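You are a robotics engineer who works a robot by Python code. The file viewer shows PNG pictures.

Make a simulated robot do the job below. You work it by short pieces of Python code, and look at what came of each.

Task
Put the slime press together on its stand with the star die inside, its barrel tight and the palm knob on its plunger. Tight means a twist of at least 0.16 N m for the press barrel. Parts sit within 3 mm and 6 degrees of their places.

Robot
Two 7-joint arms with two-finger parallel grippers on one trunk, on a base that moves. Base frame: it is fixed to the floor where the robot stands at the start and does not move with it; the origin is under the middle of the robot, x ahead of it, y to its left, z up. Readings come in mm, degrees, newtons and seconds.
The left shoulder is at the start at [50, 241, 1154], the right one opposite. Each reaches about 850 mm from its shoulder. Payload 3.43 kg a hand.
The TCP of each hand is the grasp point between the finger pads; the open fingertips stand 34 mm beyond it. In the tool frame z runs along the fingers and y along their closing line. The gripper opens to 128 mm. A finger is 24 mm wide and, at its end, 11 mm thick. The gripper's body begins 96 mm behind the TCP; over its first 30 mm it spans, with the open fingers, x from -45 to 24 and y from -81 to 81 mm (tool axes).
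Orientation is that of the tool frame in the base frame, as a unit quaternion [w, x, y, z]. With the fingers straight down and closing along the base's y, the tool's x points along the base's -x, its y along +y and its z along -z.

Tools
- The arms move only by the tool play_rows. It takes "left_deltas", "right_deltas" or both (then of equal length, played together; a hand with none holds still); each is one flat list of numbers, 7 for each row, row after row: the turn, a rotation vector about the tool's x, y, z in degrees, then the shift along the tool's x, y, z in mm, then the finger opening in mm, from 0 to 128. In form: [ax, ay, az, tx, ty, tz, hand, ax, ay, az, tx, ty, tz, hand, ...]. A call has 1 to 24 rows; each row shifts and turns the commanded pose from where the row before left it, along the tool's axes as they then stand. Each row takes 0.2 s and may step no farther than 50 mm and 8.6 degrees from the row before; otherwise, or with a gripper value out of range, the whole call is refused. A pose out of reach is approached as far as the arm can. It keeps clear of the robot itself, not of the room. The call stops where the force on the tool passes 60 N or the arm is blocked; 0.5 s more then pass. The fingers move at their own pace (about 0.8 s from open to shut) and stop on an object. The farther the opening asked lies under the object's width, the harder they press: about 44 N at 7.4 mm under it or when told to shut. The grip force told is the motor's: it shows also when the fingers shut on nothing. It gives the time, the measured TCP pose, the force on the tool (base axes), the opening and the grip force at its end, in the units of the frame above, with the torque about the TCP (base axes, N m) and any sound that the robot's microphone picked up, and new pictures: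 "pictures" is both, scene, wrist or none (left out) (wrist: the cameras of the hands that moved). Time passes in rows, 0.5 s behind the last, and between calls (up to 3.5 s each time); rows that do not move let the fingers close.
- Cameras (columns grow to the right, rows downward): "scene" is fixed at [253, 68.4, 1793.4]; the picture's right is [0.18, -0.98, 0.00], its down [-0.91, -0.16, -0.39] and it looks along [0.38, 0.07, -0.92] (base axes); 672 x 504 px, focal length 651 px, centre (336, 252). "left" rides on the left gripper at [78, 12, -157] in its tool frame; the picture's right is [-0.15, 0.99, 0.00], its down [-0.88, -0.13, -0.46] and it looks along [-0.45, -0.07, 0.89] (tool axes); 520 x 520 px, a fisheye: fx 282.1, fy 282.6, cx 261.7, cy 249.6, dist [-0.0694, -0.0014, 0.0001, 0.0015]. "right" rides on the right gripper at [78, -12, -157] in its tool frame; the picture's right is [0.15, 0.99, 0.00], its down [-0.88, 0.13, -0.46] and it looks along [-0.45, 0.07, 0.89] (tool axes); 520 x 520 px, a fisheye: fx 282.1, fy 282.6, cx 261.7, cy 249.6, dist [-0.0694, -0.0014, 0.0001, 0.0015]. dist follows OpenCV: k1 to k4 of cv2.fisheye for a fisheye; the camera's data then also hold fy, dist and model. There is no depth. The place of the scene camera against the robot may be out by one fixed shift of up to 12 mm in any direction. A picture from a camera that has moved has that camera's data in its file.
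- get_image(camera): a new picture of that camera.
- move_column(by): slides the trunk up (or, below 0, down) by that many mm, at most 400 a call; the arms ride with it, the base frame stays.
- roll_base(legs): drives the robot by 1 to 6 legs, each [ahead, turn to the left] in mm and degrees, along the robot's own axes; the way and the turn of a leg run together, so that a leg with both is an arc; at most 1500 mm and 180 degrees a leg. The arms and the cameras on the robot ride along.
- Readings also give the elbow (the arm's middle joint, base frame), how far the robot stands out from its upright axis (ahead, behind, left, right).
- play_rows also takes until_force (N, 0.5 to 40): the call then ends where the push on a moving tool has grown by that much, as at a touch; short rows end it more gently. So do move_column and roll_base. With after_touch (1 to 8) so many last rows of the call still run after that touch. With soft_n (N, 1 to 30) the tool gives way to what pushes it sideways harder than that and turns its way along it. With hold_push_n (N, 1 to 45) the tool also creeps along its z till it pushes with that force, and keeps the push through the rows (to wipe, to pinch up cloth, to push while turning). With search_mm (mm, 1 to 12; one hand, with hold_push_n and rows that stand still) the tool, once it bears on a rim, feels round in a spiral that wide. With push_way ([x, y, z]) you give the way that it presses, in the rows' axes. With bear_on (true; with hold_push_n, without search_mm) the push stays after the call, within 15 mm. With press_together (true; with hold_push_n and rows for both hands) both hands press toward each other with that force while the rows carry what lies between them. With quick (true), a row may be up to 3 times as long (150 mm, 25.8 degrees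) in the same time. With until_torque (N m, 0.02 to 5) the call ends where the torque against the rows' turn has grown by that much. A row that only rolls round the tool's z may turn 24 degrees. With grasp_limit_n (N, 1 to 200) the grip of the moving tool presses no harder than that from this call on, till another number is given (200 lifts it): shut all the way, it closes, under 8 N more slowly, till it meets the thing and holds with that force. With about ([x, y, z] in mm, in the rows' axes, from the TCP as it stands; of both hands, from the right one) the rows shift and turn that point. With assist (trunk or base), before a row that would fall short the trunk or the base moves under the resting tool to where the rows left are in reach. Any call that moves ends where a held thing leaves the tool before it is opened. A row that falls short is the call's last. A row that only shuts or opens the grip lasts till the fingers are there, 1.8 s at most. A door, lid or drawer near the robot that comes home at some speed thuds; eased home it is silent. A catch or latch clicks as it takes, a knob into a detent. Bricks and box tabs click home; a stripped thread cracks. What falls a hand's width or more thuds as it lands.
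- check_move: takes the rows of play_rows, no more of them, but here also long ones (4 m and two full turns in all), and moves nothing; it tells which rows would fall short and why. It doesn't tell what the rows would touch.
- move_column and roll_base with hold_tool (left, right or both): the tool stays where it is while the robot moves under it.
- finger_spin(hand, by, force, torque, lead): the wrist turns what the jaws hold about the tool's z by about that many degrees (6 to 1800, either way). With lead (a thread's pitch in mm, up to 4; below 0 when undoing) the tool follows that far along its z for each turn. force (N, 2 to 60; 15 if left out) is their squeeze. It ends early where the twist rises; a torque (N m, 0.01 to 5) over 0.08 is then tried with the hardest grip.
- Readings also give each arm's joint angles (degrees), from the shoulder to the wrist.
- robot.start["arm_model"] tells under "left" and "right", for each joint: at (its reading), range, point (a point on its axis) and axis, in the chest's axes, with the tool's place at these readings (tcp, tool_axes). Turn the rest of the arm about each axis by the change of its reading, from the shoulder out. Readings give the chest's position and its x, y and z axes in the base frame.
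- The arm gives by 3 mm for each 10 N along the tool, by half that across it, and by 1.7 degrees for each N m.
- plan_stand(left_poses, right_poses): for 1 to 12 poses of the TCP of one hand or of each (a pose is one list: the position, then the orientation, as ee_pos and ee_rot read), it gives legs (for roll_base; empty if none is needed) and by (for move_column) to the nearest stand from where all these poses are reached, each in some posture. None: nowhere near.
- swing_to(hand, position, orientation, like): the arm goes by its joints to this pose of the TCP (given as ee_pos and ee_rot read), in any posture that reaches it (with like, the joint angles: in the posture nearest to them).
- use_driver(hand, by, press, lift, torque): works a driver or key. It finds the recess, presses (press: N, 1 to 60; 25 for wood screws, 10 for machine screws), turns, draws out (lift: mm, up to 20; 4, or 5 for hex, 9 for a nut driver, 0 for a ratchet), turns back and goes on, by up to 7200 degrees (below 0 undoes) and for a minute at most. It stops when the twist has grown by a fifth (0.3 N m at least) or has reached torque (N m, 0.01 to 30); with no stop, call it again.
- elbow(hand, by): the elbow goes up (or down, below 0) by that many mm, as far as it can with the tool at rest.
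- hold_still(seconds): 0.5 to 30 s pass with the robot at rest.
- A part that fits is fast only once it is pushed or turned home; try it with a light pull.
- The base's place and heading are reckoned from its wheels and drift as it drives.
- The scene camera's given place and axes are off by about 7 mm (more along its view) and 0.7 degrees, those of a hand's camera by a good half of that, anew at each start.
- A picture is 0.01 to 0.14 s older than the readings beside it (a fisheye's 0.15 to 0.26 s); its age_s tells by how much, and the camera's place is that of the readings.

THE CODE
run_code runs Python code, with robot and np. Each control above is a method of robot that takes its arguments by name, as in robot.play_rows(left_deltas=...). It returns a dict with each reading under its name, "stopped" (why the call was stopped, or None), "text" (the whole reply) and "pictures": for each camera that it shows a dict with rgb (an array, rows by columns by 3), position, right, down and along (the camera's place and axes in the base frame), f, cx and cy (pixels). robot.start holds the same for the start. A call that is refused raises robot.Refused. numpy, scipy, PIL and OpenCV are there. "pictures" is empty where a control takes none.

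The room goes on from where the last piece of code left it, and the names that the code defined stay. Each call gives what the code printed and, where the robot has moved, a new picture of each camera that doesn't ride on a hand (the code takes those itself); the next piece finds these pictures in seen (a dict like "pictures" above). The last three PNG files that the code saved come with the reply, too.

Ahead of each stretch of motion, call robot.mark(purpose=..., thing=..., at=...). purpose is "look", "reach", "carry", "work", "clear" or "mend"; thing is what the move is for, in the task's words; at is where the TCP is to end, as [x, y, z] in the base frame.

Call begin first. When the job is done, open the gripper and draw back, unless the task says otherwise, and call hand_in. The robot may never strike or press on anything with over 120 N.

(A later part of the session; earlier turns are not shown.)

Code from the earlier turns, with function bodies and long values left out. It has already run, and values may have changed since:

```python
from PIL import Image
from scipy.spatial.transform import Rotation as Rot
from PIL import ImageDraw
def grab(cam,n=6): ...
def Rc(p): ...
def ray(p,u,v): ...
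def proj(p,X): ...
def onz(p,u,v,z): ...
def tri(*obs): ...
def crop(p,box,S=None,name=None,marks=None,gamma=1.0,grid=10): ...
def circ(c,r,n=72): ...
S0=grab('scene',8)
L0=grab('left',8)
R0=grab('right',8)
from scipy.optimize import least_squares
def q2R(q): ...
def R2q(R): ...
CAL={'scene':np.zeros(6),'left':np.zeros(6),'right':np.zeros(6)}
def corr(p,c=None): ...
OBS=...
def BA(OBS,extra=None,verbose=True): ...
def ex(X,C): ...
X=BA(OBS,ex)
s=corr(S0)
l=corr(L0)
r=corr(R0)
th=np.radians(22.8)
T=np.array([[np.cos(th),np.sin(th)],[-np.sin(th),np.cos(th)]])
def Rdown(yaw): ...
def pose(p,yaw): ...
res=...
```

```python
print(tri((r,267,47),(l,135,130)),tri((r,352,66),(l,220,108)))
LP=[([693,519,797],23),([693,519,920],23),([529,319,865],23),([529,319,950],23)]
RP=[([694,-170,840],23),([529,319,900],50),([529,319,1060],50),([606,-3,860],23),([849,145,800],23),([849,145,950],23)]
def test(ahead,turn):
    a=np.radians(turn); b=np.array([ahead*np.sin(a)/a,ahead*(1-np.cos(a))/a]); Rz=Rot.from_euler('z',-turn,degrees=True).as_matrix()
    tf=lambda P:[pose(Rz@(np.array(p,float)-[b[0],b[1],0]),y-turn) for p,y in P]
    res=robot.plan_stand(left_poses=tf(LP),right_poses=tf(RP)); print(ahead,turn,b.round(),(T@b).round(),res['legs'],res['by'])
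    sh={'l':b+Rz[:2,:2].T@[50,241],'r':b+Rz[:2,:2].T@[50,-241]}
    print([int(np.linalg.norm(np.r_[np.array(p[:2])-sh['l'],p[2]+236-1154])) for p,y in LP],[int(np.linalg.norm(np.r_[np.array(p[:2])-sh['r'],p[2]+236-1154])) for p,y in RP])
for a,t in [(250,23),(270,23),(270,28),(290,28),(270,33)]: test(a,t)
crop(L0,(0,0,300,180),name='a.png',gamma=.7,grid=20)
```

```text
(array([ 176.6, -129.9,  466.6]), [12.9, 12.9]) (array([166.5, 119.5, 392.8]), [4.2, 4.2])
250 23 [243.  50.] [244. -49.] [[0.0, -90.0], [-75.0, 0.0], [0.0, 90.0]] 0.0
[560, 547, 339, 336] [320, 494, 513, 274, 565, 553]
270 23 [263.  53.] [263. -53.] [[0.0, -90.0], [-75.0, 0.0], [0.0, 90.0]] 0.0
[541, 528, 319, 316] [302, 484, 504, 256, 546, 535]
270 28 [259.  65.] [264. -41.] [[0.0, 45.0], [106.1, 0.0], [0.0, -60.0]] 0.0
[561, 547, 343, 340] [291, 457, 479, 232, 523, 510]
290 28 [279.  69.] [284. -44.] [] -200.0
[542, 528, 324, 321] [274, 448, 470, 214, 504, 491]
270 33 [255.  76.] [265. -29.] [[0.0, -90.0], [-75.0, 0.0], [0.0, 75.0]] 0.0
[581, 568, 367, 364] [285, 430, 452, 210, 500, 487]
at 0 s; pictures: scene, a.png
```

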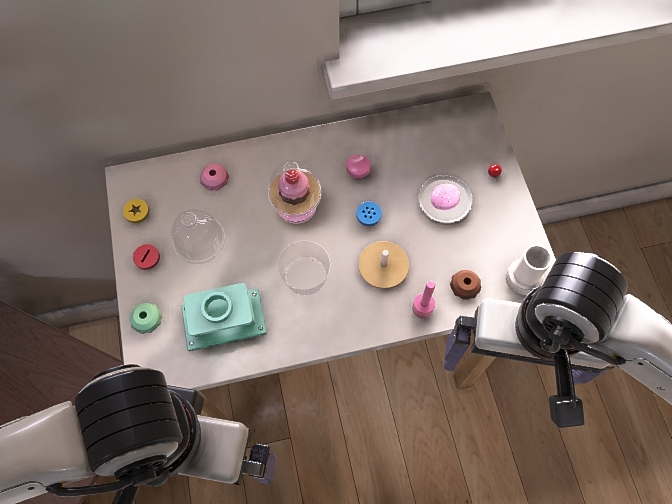

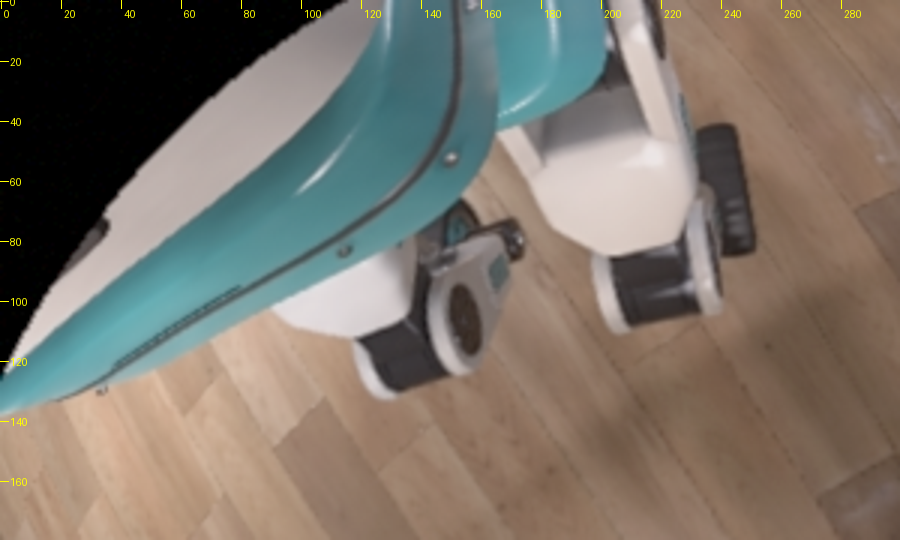

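```python
AM=robot.start['arm_model']
def fk(hand,q):
    m=AM[hand]; R=np.eye(3); t=np.zeros(3); pts=[]
    for i in range(7):
        a=np.array(m['axis'][i],float); a/=np.linalg.norm(a); p=np.array(m['point'][i],float)
        pts.append(R@p+t)
        Ri=Rot.from_rotvec(a*np.radians(q[i]-m['at'][i])).as_matrix()
        t=t+R@(p-Ri@p); R=R@Ri
    return R@np.array(m['tcp'])+t, R@np.array(m['tool_axes']).T, pts
def ik(hand,p,R,q0,w=0.02):
    rg=np.array(AM[hand]['range'],float); q0=np.clip(q0,rg[:,0]+1.01,rg[:,1]-1.01)
    def f(q):
        P,RR,_=fk(hand,q); return np.r_[P-p,Rot.from_matrix(RR@R.T).as_rotvec()*300,w*(q-q0)]
    s=least_squares(f,q0,bounds=(rg[:,0]+1,rg[:,1]-1)); return s.x,np.linalg.norm(s.fun[:6])
def test2(ahead,turn,LP,RP):
    a=np.radians(turn); b=np.array([ahead*np.sin(a)/a,ahead*(1-np.cos(a))/a]); Rz=Rot.from_euler('z',-turn,degrees=True).as_matrix()
    print('==',ahead,turn,b.round(),(T@b).round())
    for hand,PP in (('left',LP),('right',RP)):
        q=np.array(AM[hand]['at'])
        for p,y in PP:
            pp=Rz@(np.array(p,float)-[b[0],b[1],0])
            res=robot.plan_stand(**{hand+'_poses':[pose(pp,y-turn)]})
            q,e=ik(hand,pp-[0,0,1154],Rdown(y-turn),q)
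            print(hand,pp.round(),y-turn,res['legs'],res['by'],q.round(),round(e,1))
test2(250,23,LP,RP)
```

```text
== 250 23 [243.  50.] [244. -49.]
left [597. 256. 797.] 0 [[75.0, 0.0]] 0.0 [ -65.  146.   32.   86.  -61.   44. -149.] 85.1
left [597. 256. 920.] 0 [[75.0, 0.0]] 0.0 [ -65.  146.   48.   76.  -62.   67. -151.] 38.6
left [368. 136. 865.] 0 [] 0.0 [ -65.  146.   52.  122.  -84.   58. -101.] 11.8
left [368. 136. 950.] 0 [] 0.0 [ -57.  145.   59.  121.  -71.   68. -105.] 0.0
right [ 329. -378.  840.] 0 [] 0.0 [  75.   86.  -91.  124. -100.   78. -141.] 0.0
right [368. 136. 900.] 27 [] 0.0 [  85.  -11.  -89.   80.  -95.   91. -117.] 0.0
right [ 368.  136. 1060.] 27 [[0.0, -90.0], [-75.0, 0.0], [0.0, 90.0]] 0.0 [ 101.  -13.  -75.   73.  -83.  105. -118.] 0.0
right [ 313. -190.  860.] 0 [] 0.0 [  77.   54.  -89.  134. -102.   88. -100.] 0.0
right [ 595. -149.  800.] 0 [[0.0, 45.0], [106.1, 0.0], [0.0, -45.0]] 0.0 [  77.   16.  -87.   52. -100.   81. -144.] 0.0
right [ 595. -149.  950.] 0 [[75.0, 0.0]] 0.0 [  90.   19.  -83.   58.  -94.   96. -141.] 0.0
at 0 s; pictures: scene
```

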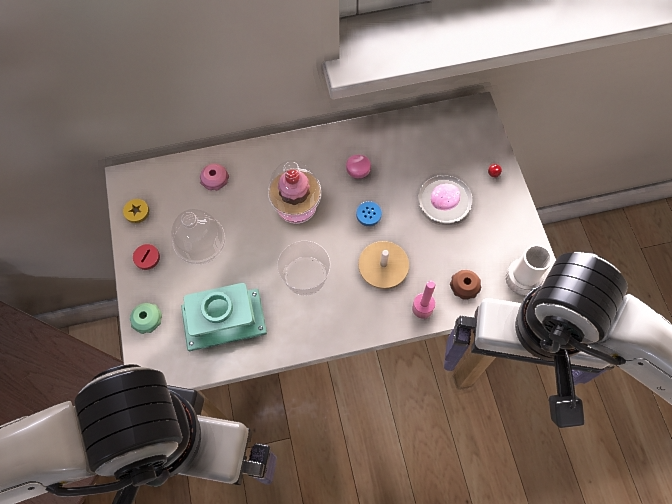

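```python
from scipy.spatial.transform import Slerp
ST=dict(robot.start)
def cur(hand): return np.array(ST[hand+'_ee_pos'],float),q2R(ST[hand+'_ee_rot'])
def rows_from(poses,ops,p0,R0):
    out=[];p,R=p0,R0
    for (P,RR),o in zip(poses,ops):
        out+=list(np.degrees(Rot.from_matrix(R.T@RR).as_rotvec()))+list(R.T@(P-p))+[float(o)]
        p,R=P,RR
    return [float(v) for v in out]
def chk(hand,wps):
    p0,R0_=cur(hand); poses=[(np.array(p,float),Rdown(y)) for p,y in wps]
    res=robot.check_move(**{hand+'_deltas':rows_from(poses,[80]*len(poses),p0,R0_)}); print(hand,res['text']); return res
res=chk('right',[([324,-437,950],0),([324,-437,835],0),([324,-437,950],0),([336,79,950],35),([336,79,890],35),([336,79,980],35),([298,-250,980],10),([298,-250,884],10),([298,-250,1050],10),([336,79,1055],35),([336,79,955],35),([336,79,1030],35),([577,-194,980],0),([577,-194,800],0)])
print(res.keys())
chk('left',[([559,211,930],0),([559,211,797],0),([559,211,930],0),([336,79,930],-20),([336,79,865],-20)])
```

```text
right every row is in reach
dict_keys(['stopped', 'text', 'every row is in reach', 'pictures'])
left left hand would fall short: row 1, 2, 3, 4, 5 (row 1: joint 1, 2 at its end (1 is at the shoulder); short by 35.0 mm and 0.0 degrees; another posture of the arm reaches the last pose; with assist the robot looks for a place from which the rows are in reach)
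at 0 s; pictures: scene
```

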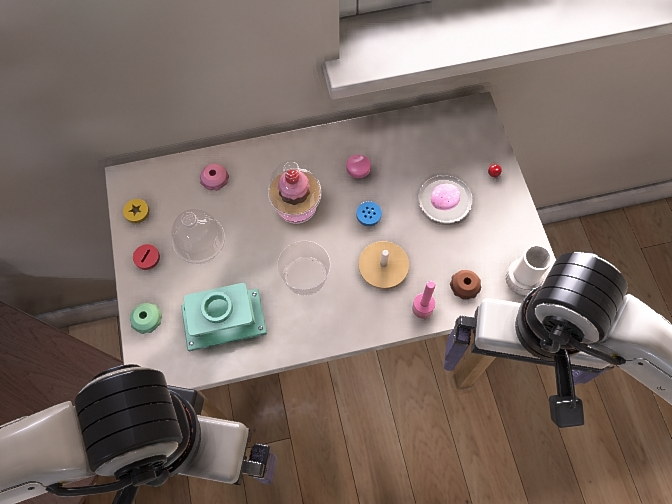

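```python
def upd(res):
    for k,v in res.items():
        if k not in('pictures',): ST[k]=v
    return res
robot.mark(purpose='reach',thing='star die',at=[470,430,1097])
res=upd(robot.roll_base(legs=[[140,47],[140,-27]]))
print(res['text'])
```

```text
time: 4.2
left_ee_pos: [448.8, 445.9, 1096.5]
left_ee_rot: [0.0, -0.17, 0.985, 0.0]
left_wrist_force: [0.0, -0.5, -0.7]
left_wrist_torque: [0.03, 0.05, -0.01]
left_opening: 128.2
left_finger_force: 0.0
left_joint angles: [-18.4, 128.6, 48.6, 127.8, -46.8, 84.9, -121.5]
left_elbow: [206.7, 620.6, 1343.0]
right_ee_pos: [715.1, 197.2, 1033.8]
right_ee_rot: [0.0, -0.17, 0.985, 0.0]
right_wrist_force: [0.7, -0.2, -1.5]
right_wrist_torque: [-0.02, 0.01, -0.01]
right_opening: 128.0
right_finger_force: 0.0
right_joint angles: [93.5, 24.9, -73.8, 91.5, -86.2, 107.5, -112.3]
right_elbow: [684.0, -86.0, 1178.1]
trunk travel left (down, up): [-325.0, 76.0]
robot x, y, heading: [244.3, 131.0, 19.8]
stands out: [511.0, 280.0, 544.0, 421.0]
chest position: [244.4, 133.4, 1154.7]
chest axes: [[0.9418, 0.3362, -0.0003], [-0.3362, 0.9418, 0.0001], [0.0003, 0.0, 1.0]]
at 4 s; pictures: scene
```

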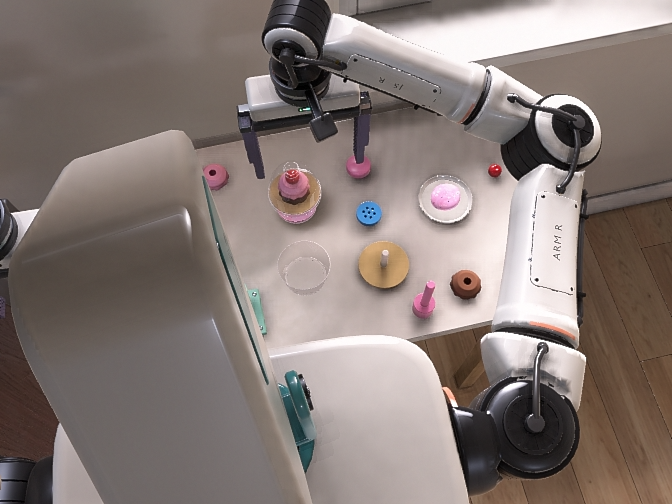

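```python
def G(cam,n=6):
    p=grab(cam,n); p['cam']=cam
    if cam!='scene': p['tcp'],p['R']=cur(cam)
    return p
S1=G('scene');L1=G('left');R1=G('right')
print({k:v for k,v in S1.items() if k!='rgb'})
def mk(p,X): return [(proj(corr(p),np.array(list(X.values()))),(255,0,0))]
crop(L1,(60,100,460,340),S=3,name='a.png',marks=mk(L1,X),grid=20)
crop(R1,(60,100,460,340),S=3,name='b.png',marks=mk(R1,X),grid=20)
```

```text
{'position': array([ 253. ,   68.4, 1793.4]), 'right': array([ 0.1785, -0.9839,  0.    ]), 'down': array([-0.9059, -0.1643, -0.3904]), 'along': array([ 0.3841,  0.0697, -0.9207]), 'f': 651.2, 'cx': 336.0, 'cy': 252.0, 'age_s': 0.059, 'cam': 'scene'}
at 4 s; pictures: a.png, b.png
```

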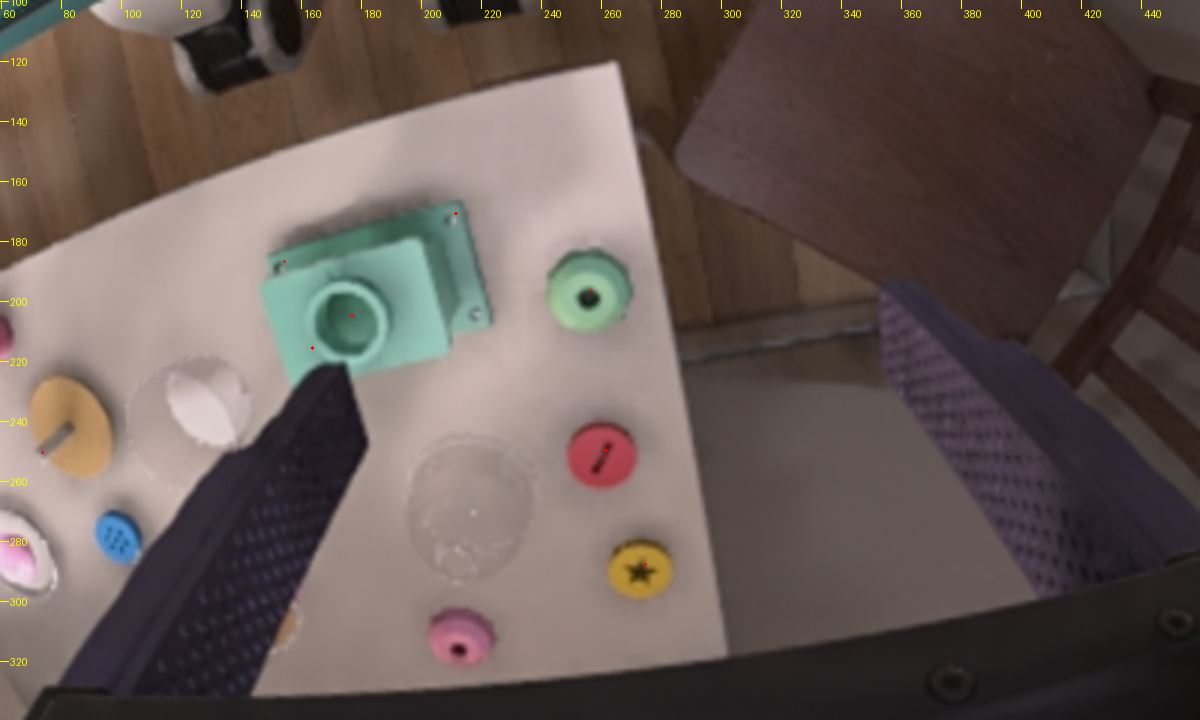

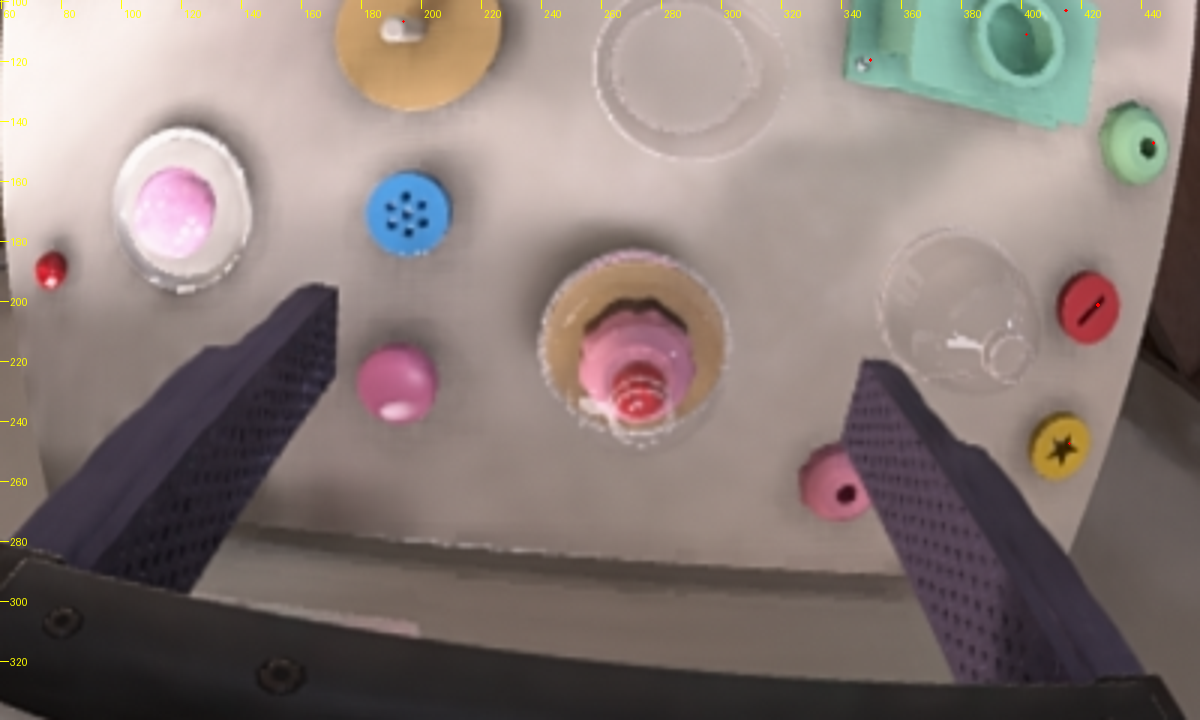

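```python
def sheet(items,name,half=16,S=10,cols=4,gamma=1.0):
    ims=[]
    for it in items:
        p,u,v=it[:3]; u0,v0=int(round(u)),int(round(v))
        im=crop(p,(u0-half,v0-half,u0+half,v0+half),S=S,grid=5 if half<=20 else 10,gamma=gamma,marks=[([(u,v)],(255,0,0))])
        if len(it)>3: ImageDraw.Draw(im).text((30,2*half*S-14),it[3],fill=(255,255,255))
        ims.append(im)
    w=2*half*S; rows=-(-len(ims)//cols); out=Image.new('RGB',(w*cols,w*rows))
    for i,im in enumerate(ims): out.paste(im,((i%cols)*w,(i//cols)*w))
    out.save(name)
def dark(p,u,v,r,bright=False):
    g=p['rgb'].astype(float).sum(2); 
    for _ in range(3):
        yy,xx=np.mgrid[int(v-r-2):int(v+r+3),int(u-r-2):int(u+r+3)]; m=np.hypot(xx-u,yy-v)<=r; a=g[yy,xx]
        ring=m&(np.hypot(xx-u,yy-v)>r-1.2); bg=np.median(a[ring]); d=(a-bg) if bright else (bg-a); mx=d[m].max()
        w=np.clip((d-0.2*mx)/(0.5*mx),0,1)*m; u,v=(w*xx).sum()/w.sum(),(w*yy).sum()/w.sum()
    return (p,round(u,2),round(v,2))
it=[dark(L1,272.7,290,7)+('die',),dark(L1,260,252,8)+('red',),dark(L1,255.5,199,5.5)+('green',),dark(L1,212,316,4.5)+('pinkh',),(L1,209.5,172.7,'sNL'),(L1,218,204,'sFL'),(L1,152.5,188.5,'sNR'),(L1,175.5,207,'neck'),
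 dark(R1,413.5,249,7)+('die',),dark(R1,423,203,7.5)+('red',),dark(R1,442,148.5,5)+('green',),dark(R1,341.5,264,5)+('pinkh',),(R1,347,121,'sFR'),(R1,400,113,'neck'),dark(R1,195,171,2.5)+('blue',),(R1,191.5,227,'knob')]
print([i[1:] for i in it]); sheet(it,'a.png',half=18,S=9)
crop(R1,(40,0,460,150),S=3,name='b.png',marks=mk(R1,X),grid=20,gamma=1.3)
```

```text
[(np.float64(272.97), np.float64(290.44), 'die'), (np.float64(260.08), np.float64(252.59), 'red'), (np.float64(255.72), np.float64(199.27), 'green'), (np.float64(212.43), np.float64(316.32), 'pinkh'), (209.5, 172.7, 'sNL'), (218, 204, 'sFL'), (152.5, 188.5, 'sNR'), (175.5, 207, 'neck'), (np.float64(413.8), np.float64(249.42), 'die'), (np.float64(423.26), np.float64(203.21), 'red'), (np.float64(442.18), np.float64(148.97), 'green'), (np.float64(341.61), np.float64(264.39), 'pinkh'), (347, 121, 'sFR'), (400, 113, 'neck'), (np.float64(194.91), np.float64(171.41), 'blue'), (191.5, 227, 'knob')]
at 4 s; pictures: a.png, b.png
```

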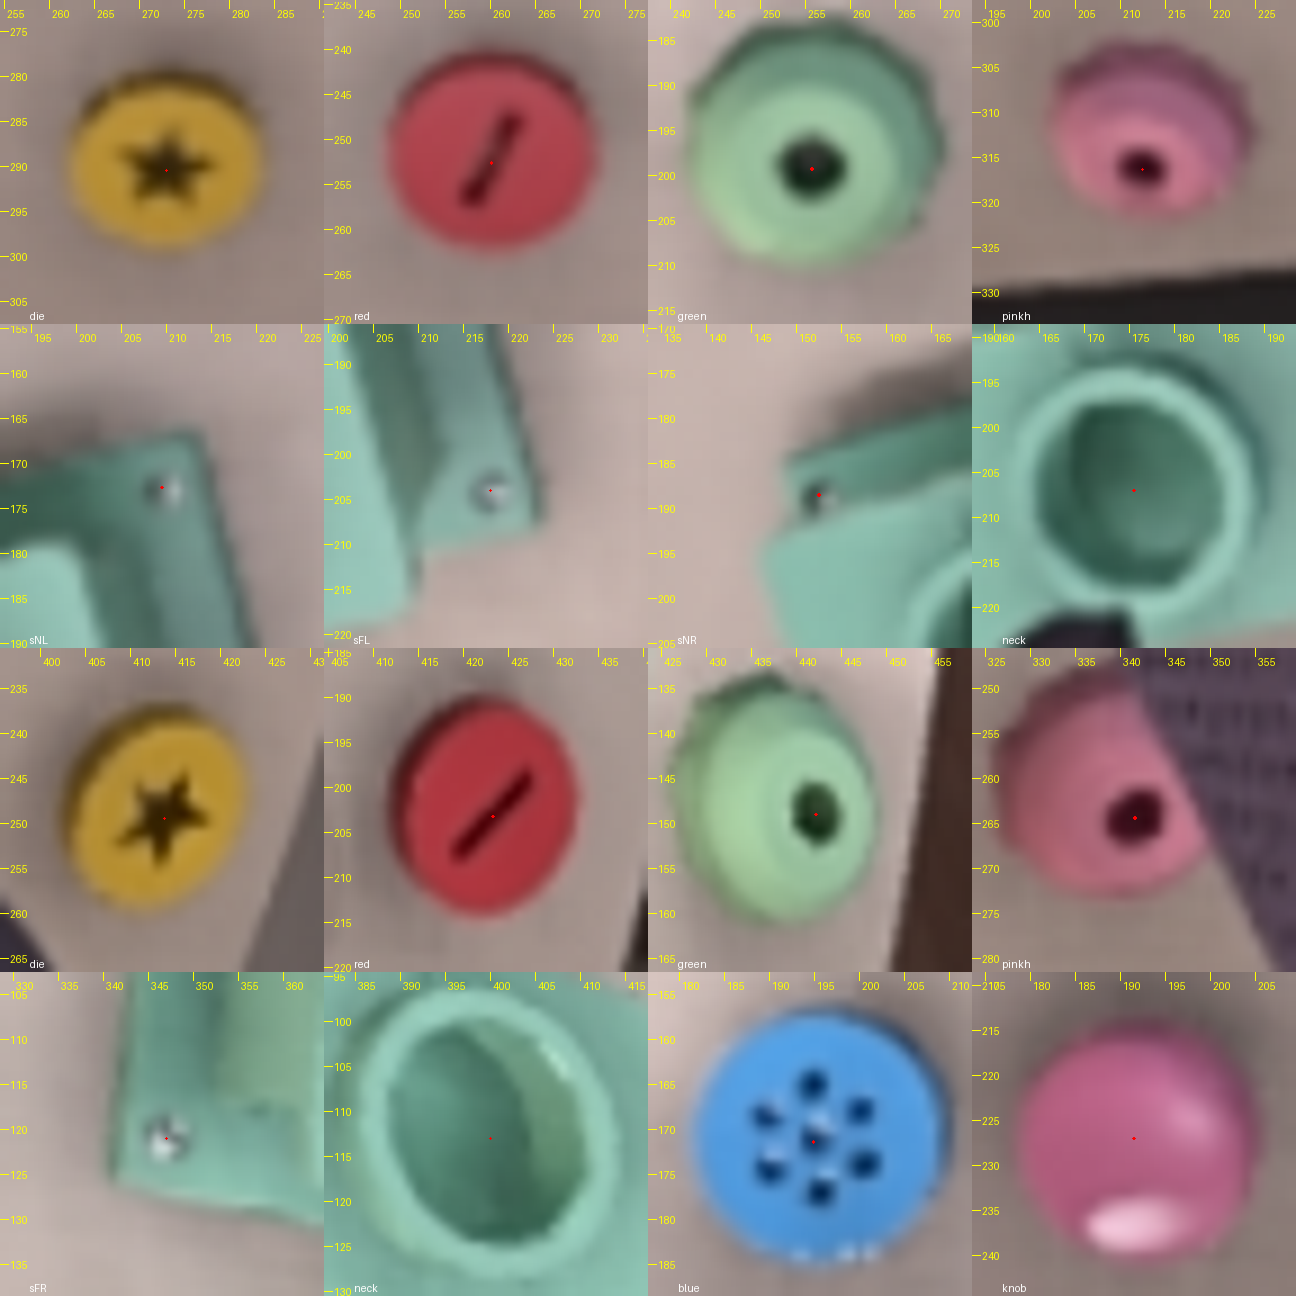

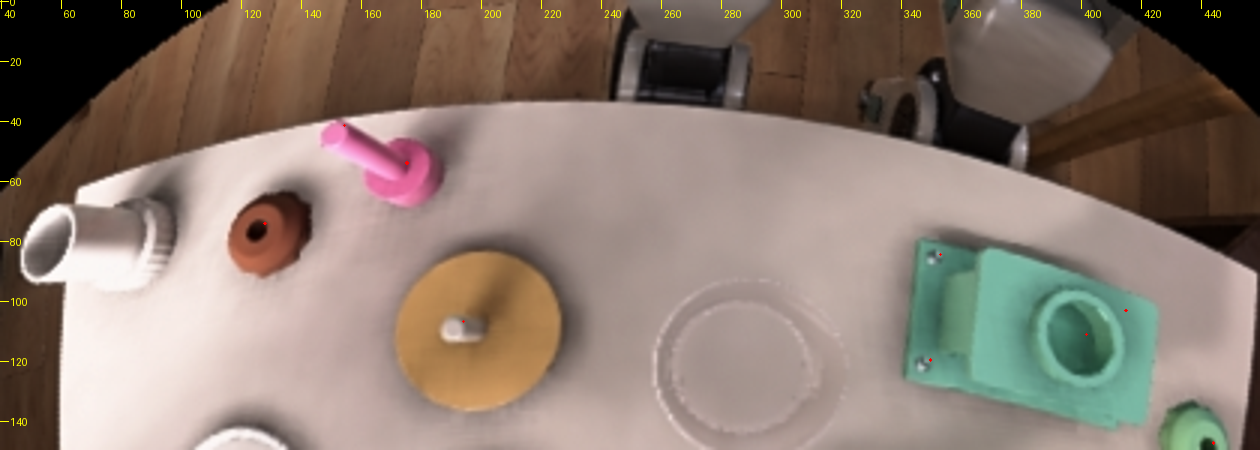

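```python
for p in (S0,L0,R0,S1): p['ep']=0
EP=np.zeros(3)
def corr(p,c=None,ep=None,dp=None):
    c=CAL[p['cam']] if c is None else c; ep=EP if ep is None else ep
    dp=p.get('dp',np.zeros(6)) if dp is None else dp
    R=Rc(p); q=dict(p); pos=np.array(p['position'])+R@(c[:3]+dp[:3])
    R2=R@Rot.from_rotvec(np.radians(c[3:6]+dp[3:])).as_matrix()
    if p.get('ep',1)==0:
        Rz=Rot.from_euler('z',ep[2],degrees=True).as_matrix(); o=np.array([244,131,0.])
        pos=Rz@(pos-o)+o+[ep[0],ep[1],0]; R2=Rz@R2
    q['position']=pos; q['right'],q['down'],q['along']=R2.T; return q
def BA(OBS,extra=None,verbose=True,sp=0.35):
    global EP
    names=list(OBS); X0=np.array([tri(*[(corr(o[0]),o[1],o[2]) for o in OBS[n]])[0] if n not in X else X[n] for n in names])
    cams=['scene','left','right']; ims={}
    for n in names:
        for o in OBS[n]: ims[id(o[0])]=o[0]
    ims=list(ims.values()); ni=len(ims)
    sig={'scene':np.array([6,6,9,.5,.5,.5]),'left':np.array([3,3,3,.3,.3,.3]),'right':np.array([3,3,3,.3,.3,.3])}
    sd_=np.array([.4,.4,.4,.07,.07,.07]); n0=21+6*ni
    def f(x):
        C={c:x[6*i:6*i+6] for i,c in enumerate(cams)}; ep=x[18:21]; D=x[21:n0].reshape(-1,6); XX=dict(zip(names,x[n0:].reshape(-1,3))); r=[]
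        for p,d in zip(ims,D):
            q=corr(p,C[p['cam']],ep,d); oo=[(XX[n],o[1],o[2],o[3] if len(o)>3 else sp) for n in names for o in OBS[n] if o[0] is p]
            r+=list(((proj(q,[o[0] for o in oo])-[[o[1],o[2]] for o in oo])/np.array([o[3] for o in oo])[:,None]).ravel()); r+=list(d/sd_)
        for c in cams: r+=list(C[c]/sig[c])
        r+=list(ep/[8,8,1.])
        if extra: r+=list(extra(XX,C))
        return np.array(r)
    s=least_squares(f,np.r_[np.concatenate([CAL[c] for c in cams]),EP,np.concatenate([p.get('dp',np.zeros(6)) for p in ims]),X0.ravel()],method='lm')
    cov=np.linalg.inv(s.jac.T@s.jac); sd=np.sqrt(np.diag(cov))
    for i,c in enumerate(cams): CAL[c]=s.x[6*i:6*i+6].copy()
    EP=s.x[18:21].copy()
    for p,d in zip(ims,s.x[21:n0].reshape(-1,6)): p['dp']=d.copy()
    XX=dict(zip(names,s.x[n0:].reshape(-1,3)))
    if verbose:
        print('cost',round(2*s.cost,1),'dof',len(s.fun)-len(s.x),'EP',EP.round(2))
        for i,c in enumerate(cams): print(c,CAL[c].round(2),sd[6*i:6*i+6].round(2))
        for i,n in enumerate(names): print(n,XX[n].round(1),sd[n0+3*i:n0+3+3*i].round(1),'maxres',max(np.abs(proj(corr(o[0]),XX[n])[0]-o[1:3]).max() for o in OBS[n]).round(1))
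        print('dp',[p['dp'].round(2).tolist() for p in ims])
    return XX
OBS['die']+=[(L1,272.9,290.3),(R1,413.7,249.3)]
OBS['red']+=[(L1,260.08,252.6),(R1,423.26,203.2)]
OBS['green']+=[(L1,255.7,199.27),(R1,442.18,148.97)]
OBS['pinkh']=[dark(S0,212,172.5,5),(L1,212.43,316.3),(R1,341.6,264.4)]
OBS['sNL']+=[(L1,209.7,173)]
OBS['sNR']+=[(L1,152.6,189),dark(R1,351,85,3.5,True)[:1]+(351,85.2,0.6)]
OBS['sFR']+=[(R1,347,121.2)]
OBS['neck']+=[(L1,175.2,207.4),(R1,399.6,112.6)]
OBS['blue']=[(S0,368.6,212.2,0.6),(R1,195.2,171.1)]
OBS['brown']+=[dark(R1,125,76.5,5)]
OBS['rod']+=[(R1,150.7,44.5,0.8)]
OBS['knob']=[(S0,357.7,165,1.0),(R1,191.7,228,1.0)]
def ex(X,C): return [(X['sNL'][2]-X['sNR'][2])/.3,(X['sNL'][2]-X['sFR'][2])/.3,(X['red'][2]-X['die'][2])/.2,(X['blue'][2]-X['die'][2])/.2,(X['green'][2]-X['brown'][2])/.3,(X['green'][2]-X['pinkh'][2])/.3]
X=BA(OBS,ex)
def tochest(p,R):
    C=np.array(ST['chest axes']).T; return C.T@(np.array(p)-ST['chest position']),C.T@R
for g in ([80,30,-85,70,-90,90,-120],[80,30,85,70,90,90,120],[80,30,-85,70,-90,90,120],[60,50,-70,70,-90,90,-120]):
    q,e=ik('left',*tochest(X['die']+[0,0,130],Rdown(20)),np.array(g,float)); print(q.round(),round(e,1),fk('left',q)[2][3].round())
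```

```text
cost 16.4 dof 58 EP [ 3.21 -1.88 -0.14]
scene [-1.38 -0.09 -8.42  0.02 -0.48  0.26] [3.79 3.87 5.25 0.22 0.21 0.22]
left [-1.8  -0.84  1.05 -0.    0.09  0.21] [2.52 2.42 2.26 0.22 0.2  0.2 ]
right [ 1.43  1.33  0.18 -0.29 -0.12 -0.1 ] [2.62 2.31 2.32 0.18 0.16 0.19]
neck [534.6 318.3 829. ] [2.4 2.3 4.5] maxres 0.2
sNL [484.  359.3 766.4] [2.5 2.5 5.1] maxres 0.2
sNR [528.8 253.1 766.4] [2.5 2.4 5.1] maxres 0.5
sFR [584.5 276.9 766.4] [2.6 2.4 5.1] maxres 0.1
red [619.2 476.  770.9] [2.9 3.  5.1] maxres 0.4
die [701.2 519.5 770.9] [3.3 3.4 5.1] maxres 0.2
green [514.3 447.7 776.3] [2.5 2.8 5. ] maxres 0.2
rod [611.7  -5.2 872.8] [2.8 3.5 4.3] maxres 0.3
brown [665.8 -71.7 776.4] [3.2 4.1 5. ] maxres 0.1
peg [677.1  70.9 812.8] [3.2 3.1 5. ] maxres 0.1
pist [611.3  -5.1 785.2] [3.1 3.6 5.6] maxres 0.2
pinkh [795.1 401.3 776.3] [3.9 2.8 5.1] maxres 0.2
blue [766.4 110.4 770.9] [3.6 3.  5.1] maxres 0.1
knob [851.7 143.9 781.4] [10.3  3.1 18.2] maxres 0.1
dp [[-0.01, -0.0, -0.02, 0.0, -0.01, 0.01], [0.01, 0.02, -0.03, -0.02, 0.01, 0.02], [-0.02, 0.04, -0.06, -0.0, -0.01, -0.02], [-0.04, -0.04, 0.05, 0.02, -0.01, -0.01], [0.04, -0.01, 0.06, -0.01, 0.0, 0.01]]
[  85.   33.  -86.   74.  -94.   91. -139.] 0.0 [321. 392. -20.]
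[115. -22. 146.  68.  47.  64. 158.] 18.9 [321. 135. 109.]
[  89.    2. -146.    3.  -30.   95.  171.] 98.3 [360. 239. -23.]
[  79.   32.  -75.   74. -102.   96. -139.] 0.0 [320. 388. -47.]
at 4 s; pictures: none, as the robot has not moved
```

```python
C=np.array(ST['chest axes']).T; cp=np.array(ST['chest position'])
q0=np.array(ST['left_joint angles'])
tgt=X['die']+[-8,-3,150]
q1,e=ik('left',*tochest(tgt,Rdown(20)),np.array([85,33,-86,74,-94,91,-139.]));print(q1.round())
for s in np.linspace(0,1,11):
    P,R,pts=fk('left',q0+(q1-q0)*s); P=C@P+cp; R=C@R
    print(round(s,1),P.round(),R[:,2].round(2),'elbow',(C@pts[3]+cp).round(),'tip uv',(T@(P+R[:,2]*34)[:2]).round())
crop(L1,(0,0,520,400),S=2,name='a.png',gamma=.7,grid=40)
```

```text
[  87.   34.  -85.   77.  -93.   93. -137.]
0.0 [ 448.  446. 1096.] [-0. -0. -1.] elbow [ 205.  623. 1345.] tip uv [585. 237.]
0.1 [ 462.  509. 1110.] [ 0.12 -0.07 -0.99] elbow [ 157.  640. 1312.] tip uv [626. 286.]
0.2 [ 466.  566. 1107.] [ 0.22 -0.14 -0.96] elbow [ 126.  654. 1267.] tip uv [654. 334.]
0.3 [ 471.  608. 1085.] [ 0.3  -0.22 -0.93] elbow [ 114.  666. 1216.] tip uv [676. 367.]
0.4 [ 485.  630. 1048.] [ 0.33 -0.3  -0.89] elbow [ 122.  675. 1165.] tip uv [697. 379.]
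0.5 [ 511.  630. 1007.] [ 0.32 -0.38 -0.87] elbow [ 150.  680. 1122.] tip uv [720. 367.]
0.6 [547. 611. 968.] [ 0.27 -0.44 -0.86] elbow [ 194.  681. 1091.] tip uv [744. 334.]
0.7 [587. 579. 938.] [ 0.19 -0.44 -0.88] elbow [ 249.  676. 1078.] tip uv [766. 290.]
0.8 [625. 546. 919.] [ 0.1  -0.38 -0.92] elbow [ 307.  664. 1083.] tip uv [786. 248.]
0.9 [660. 523. 912.] [ 0.03 -0.23 -0.97] elbow [ 362.  644. 1106.] tip uv [809. 218.]
1.0 [693. 517. 921.] [ 0.  0. -1.] elbow [ 410.  615. 1143.] tip uv [839. 208.]
at 4 s; pictures: a.png
```

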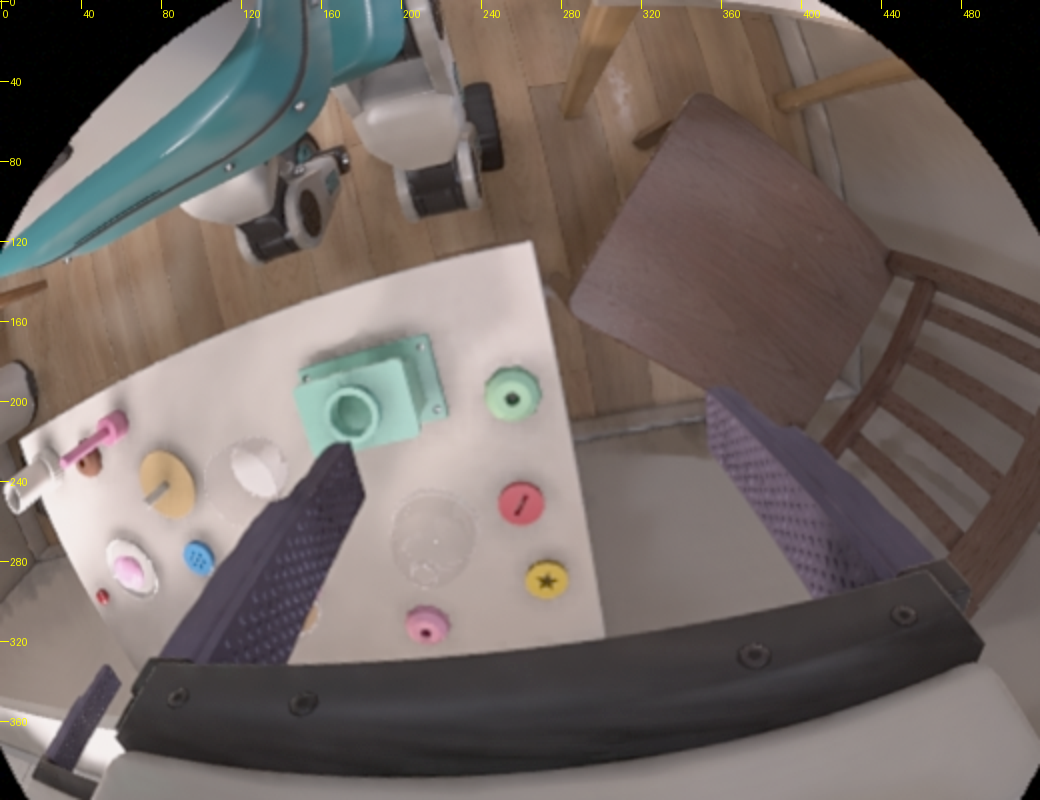

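```python
robot.mark(purpose='reach',thing='star die',at=[701,519,800])
tgt=np.array([699,518.5,925.])
res=upd(robot.swing_to(hand='left',position=list(map(float,tgt)),orientation=R2q(Rdown(20)),like=[float(v) for v in q1]))
print(res['text'])
L2=G('left')
crop(L2,(60,20,460,340),S=3,name='a.png',marks=mk(L2,X),grid=20)
u,v=proj(corr(L2),X['die'])[0]; crop(L2,(int(u)-40,int(v)-40,int(u)+40,int(v)+40),name='b.png',marks=mk(L2,X))
```

```text
time: 8.4
left_ee_pos: [700.0, 517.7, 924.6]
left_ee_rot: [0.0, -0.171, 0.985, 0.0]
left_wrist_force: [-0.9, -0.9, 0.9]
left_wrist_torque: [0.03, 0.04, 0.05]
left_opening: 128.2
left_finger_force: 0.0
left_joint angles: [88.5, 33.2, -85.7, 74.8, -92.1, 93.1, -138.2]
left_elbow: [413.7, 612.5, 1144.8]
right_ee_pos: [715.3, 196.9, 1033.7]
right_ee_rot: [0.0, -0.17, 0.985, 0.0]
right_wrist_force: [0.2, -0.4, 0.7]
right_wrist_torque: [0.0, -0.01, -0.02]
right_opening: 128.0
right_finger_force: 0.0
right_joint angles: [93.7, 24.8, -73.7, 91.3, -86.0, 107.7, -112.3]
right_elbow: [682.0, -86.7, 1177.8]
trunk travel left (down, up): [-325.0, 76.0]
robot x, y, heading: [244.6, 131.1, 19.8]
stands out: [606.0, 280.0, 459.0, 421.0]
chest position: [245.0, 132.1, 1151.6]
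chest axes: [[0.9419, 0.3358, 0.0], [-0.3358, 0.9419, 0.0002], [0.0, -0.0002, 1.0]]
at 8 s; pictures: scene, a.png, b.png
```

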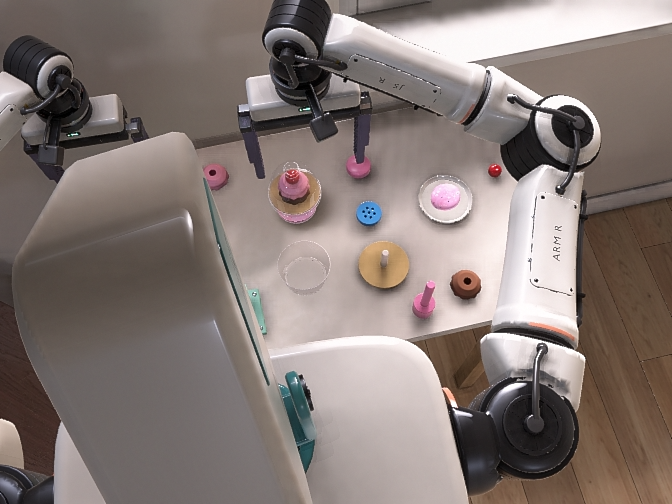

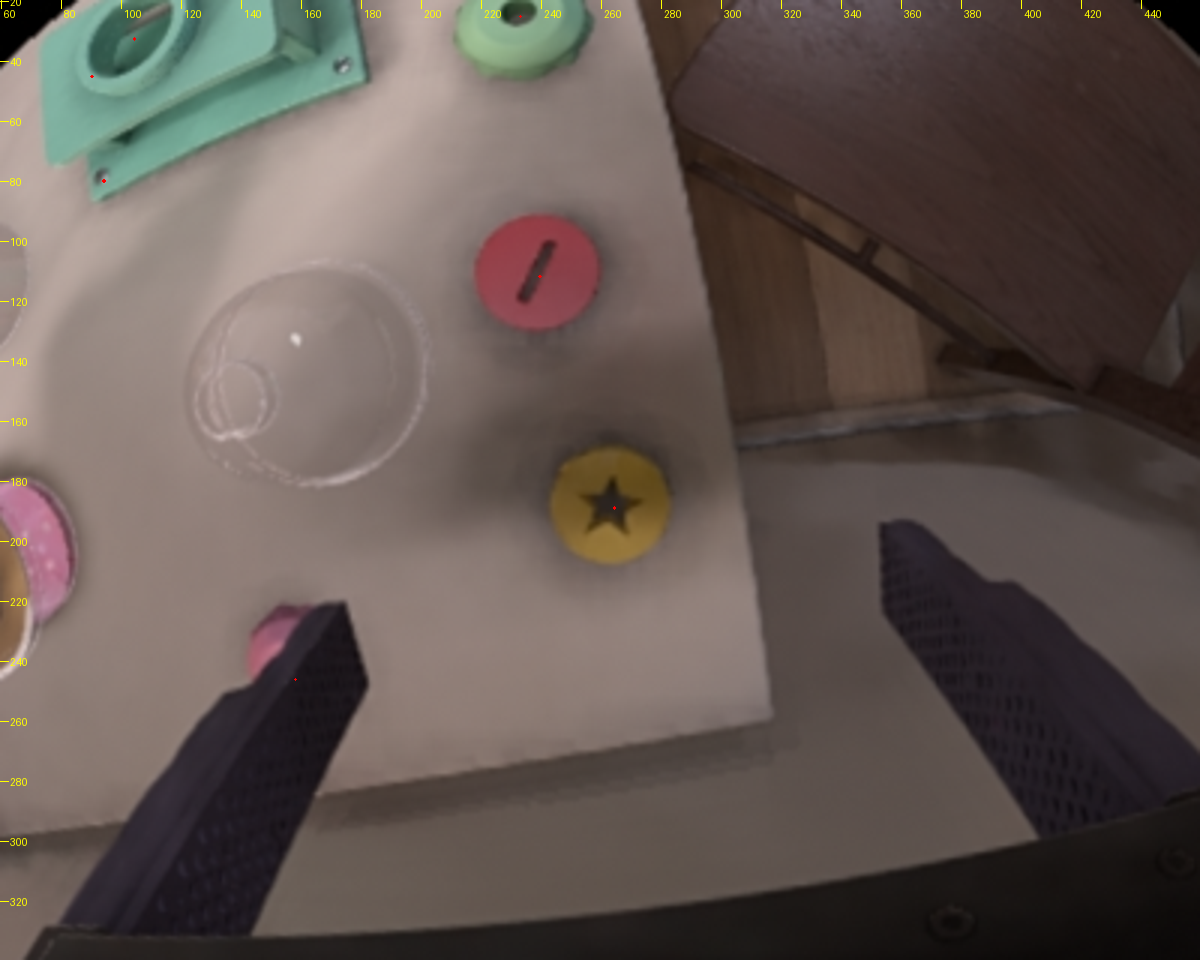

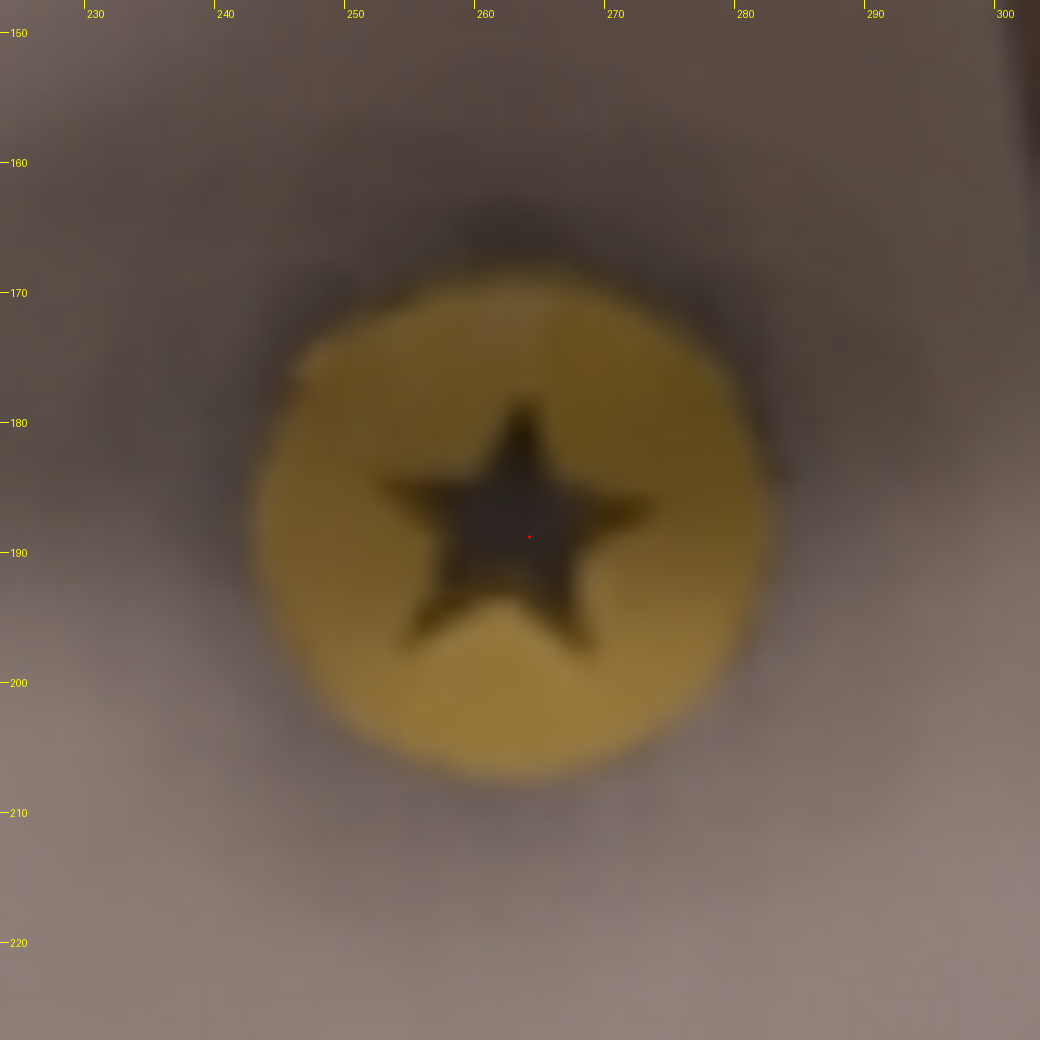

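```python
def toolpts(p,P): return np.atleast_2d(P)@p['R'].T+p['tcp']
def fmarks(p,op):
    P=[[x,s*op/2,z] for s in(-1,1) for x in(-12,-6,0,6,12) for z in(34,)]+[[x,s*op/2,z] for s in(-1,1) for x in(-12,12) for z in(20,10,0,-10,-20)]
    return [(proj(corr(p),toolpts(p,P)),(0,255,0))]
a=crop(L1,(140,205,200,285),S=9,marks=fmarks(L1,128.2),gamma=.55); b=crop(L1,(335,180,395,260),S=9,marks=fmarks(L1,128.2),gamma=.55)
c=crop(L2,(140,205,200,285),S=9,marks=fmarks(L2,128.2),gamma=.55); d=crop(L2,(335,180,395,260),S=9,marks=fmarks(L2,128.2),gamma=.55)
Image.fromarray(np.vstack([np.hstack([a,b]),np.hstack([c,d])])).save('a.png')
it=[dark(L2,263,188,12)+('die',),dark(L2,238.5,110,13)+('red',),dark(L2,232.5,23.5,8)+('green',),(L2,93,78.5,'sFR'),(L2,174,41.5,'sFL'),(L2,104,32,'neck')]
print([i[1:] for i in it]); sheet(it,'b.png',half=22,S=9,cols=3,gamma=.8)
```

```text
[(np.float64(263.02), np.float64(187.62), 'die'), (np.float64(238.4), np.float64(110.01), 'red'), (np.float64(232.13), np.float64(23.52), 'green'), (93, 78.5, 'sFR'), (174, 41.5, 'sFL'), (104, 32, 'neck')]
at 8 s; pictures: a.png, b.png
```

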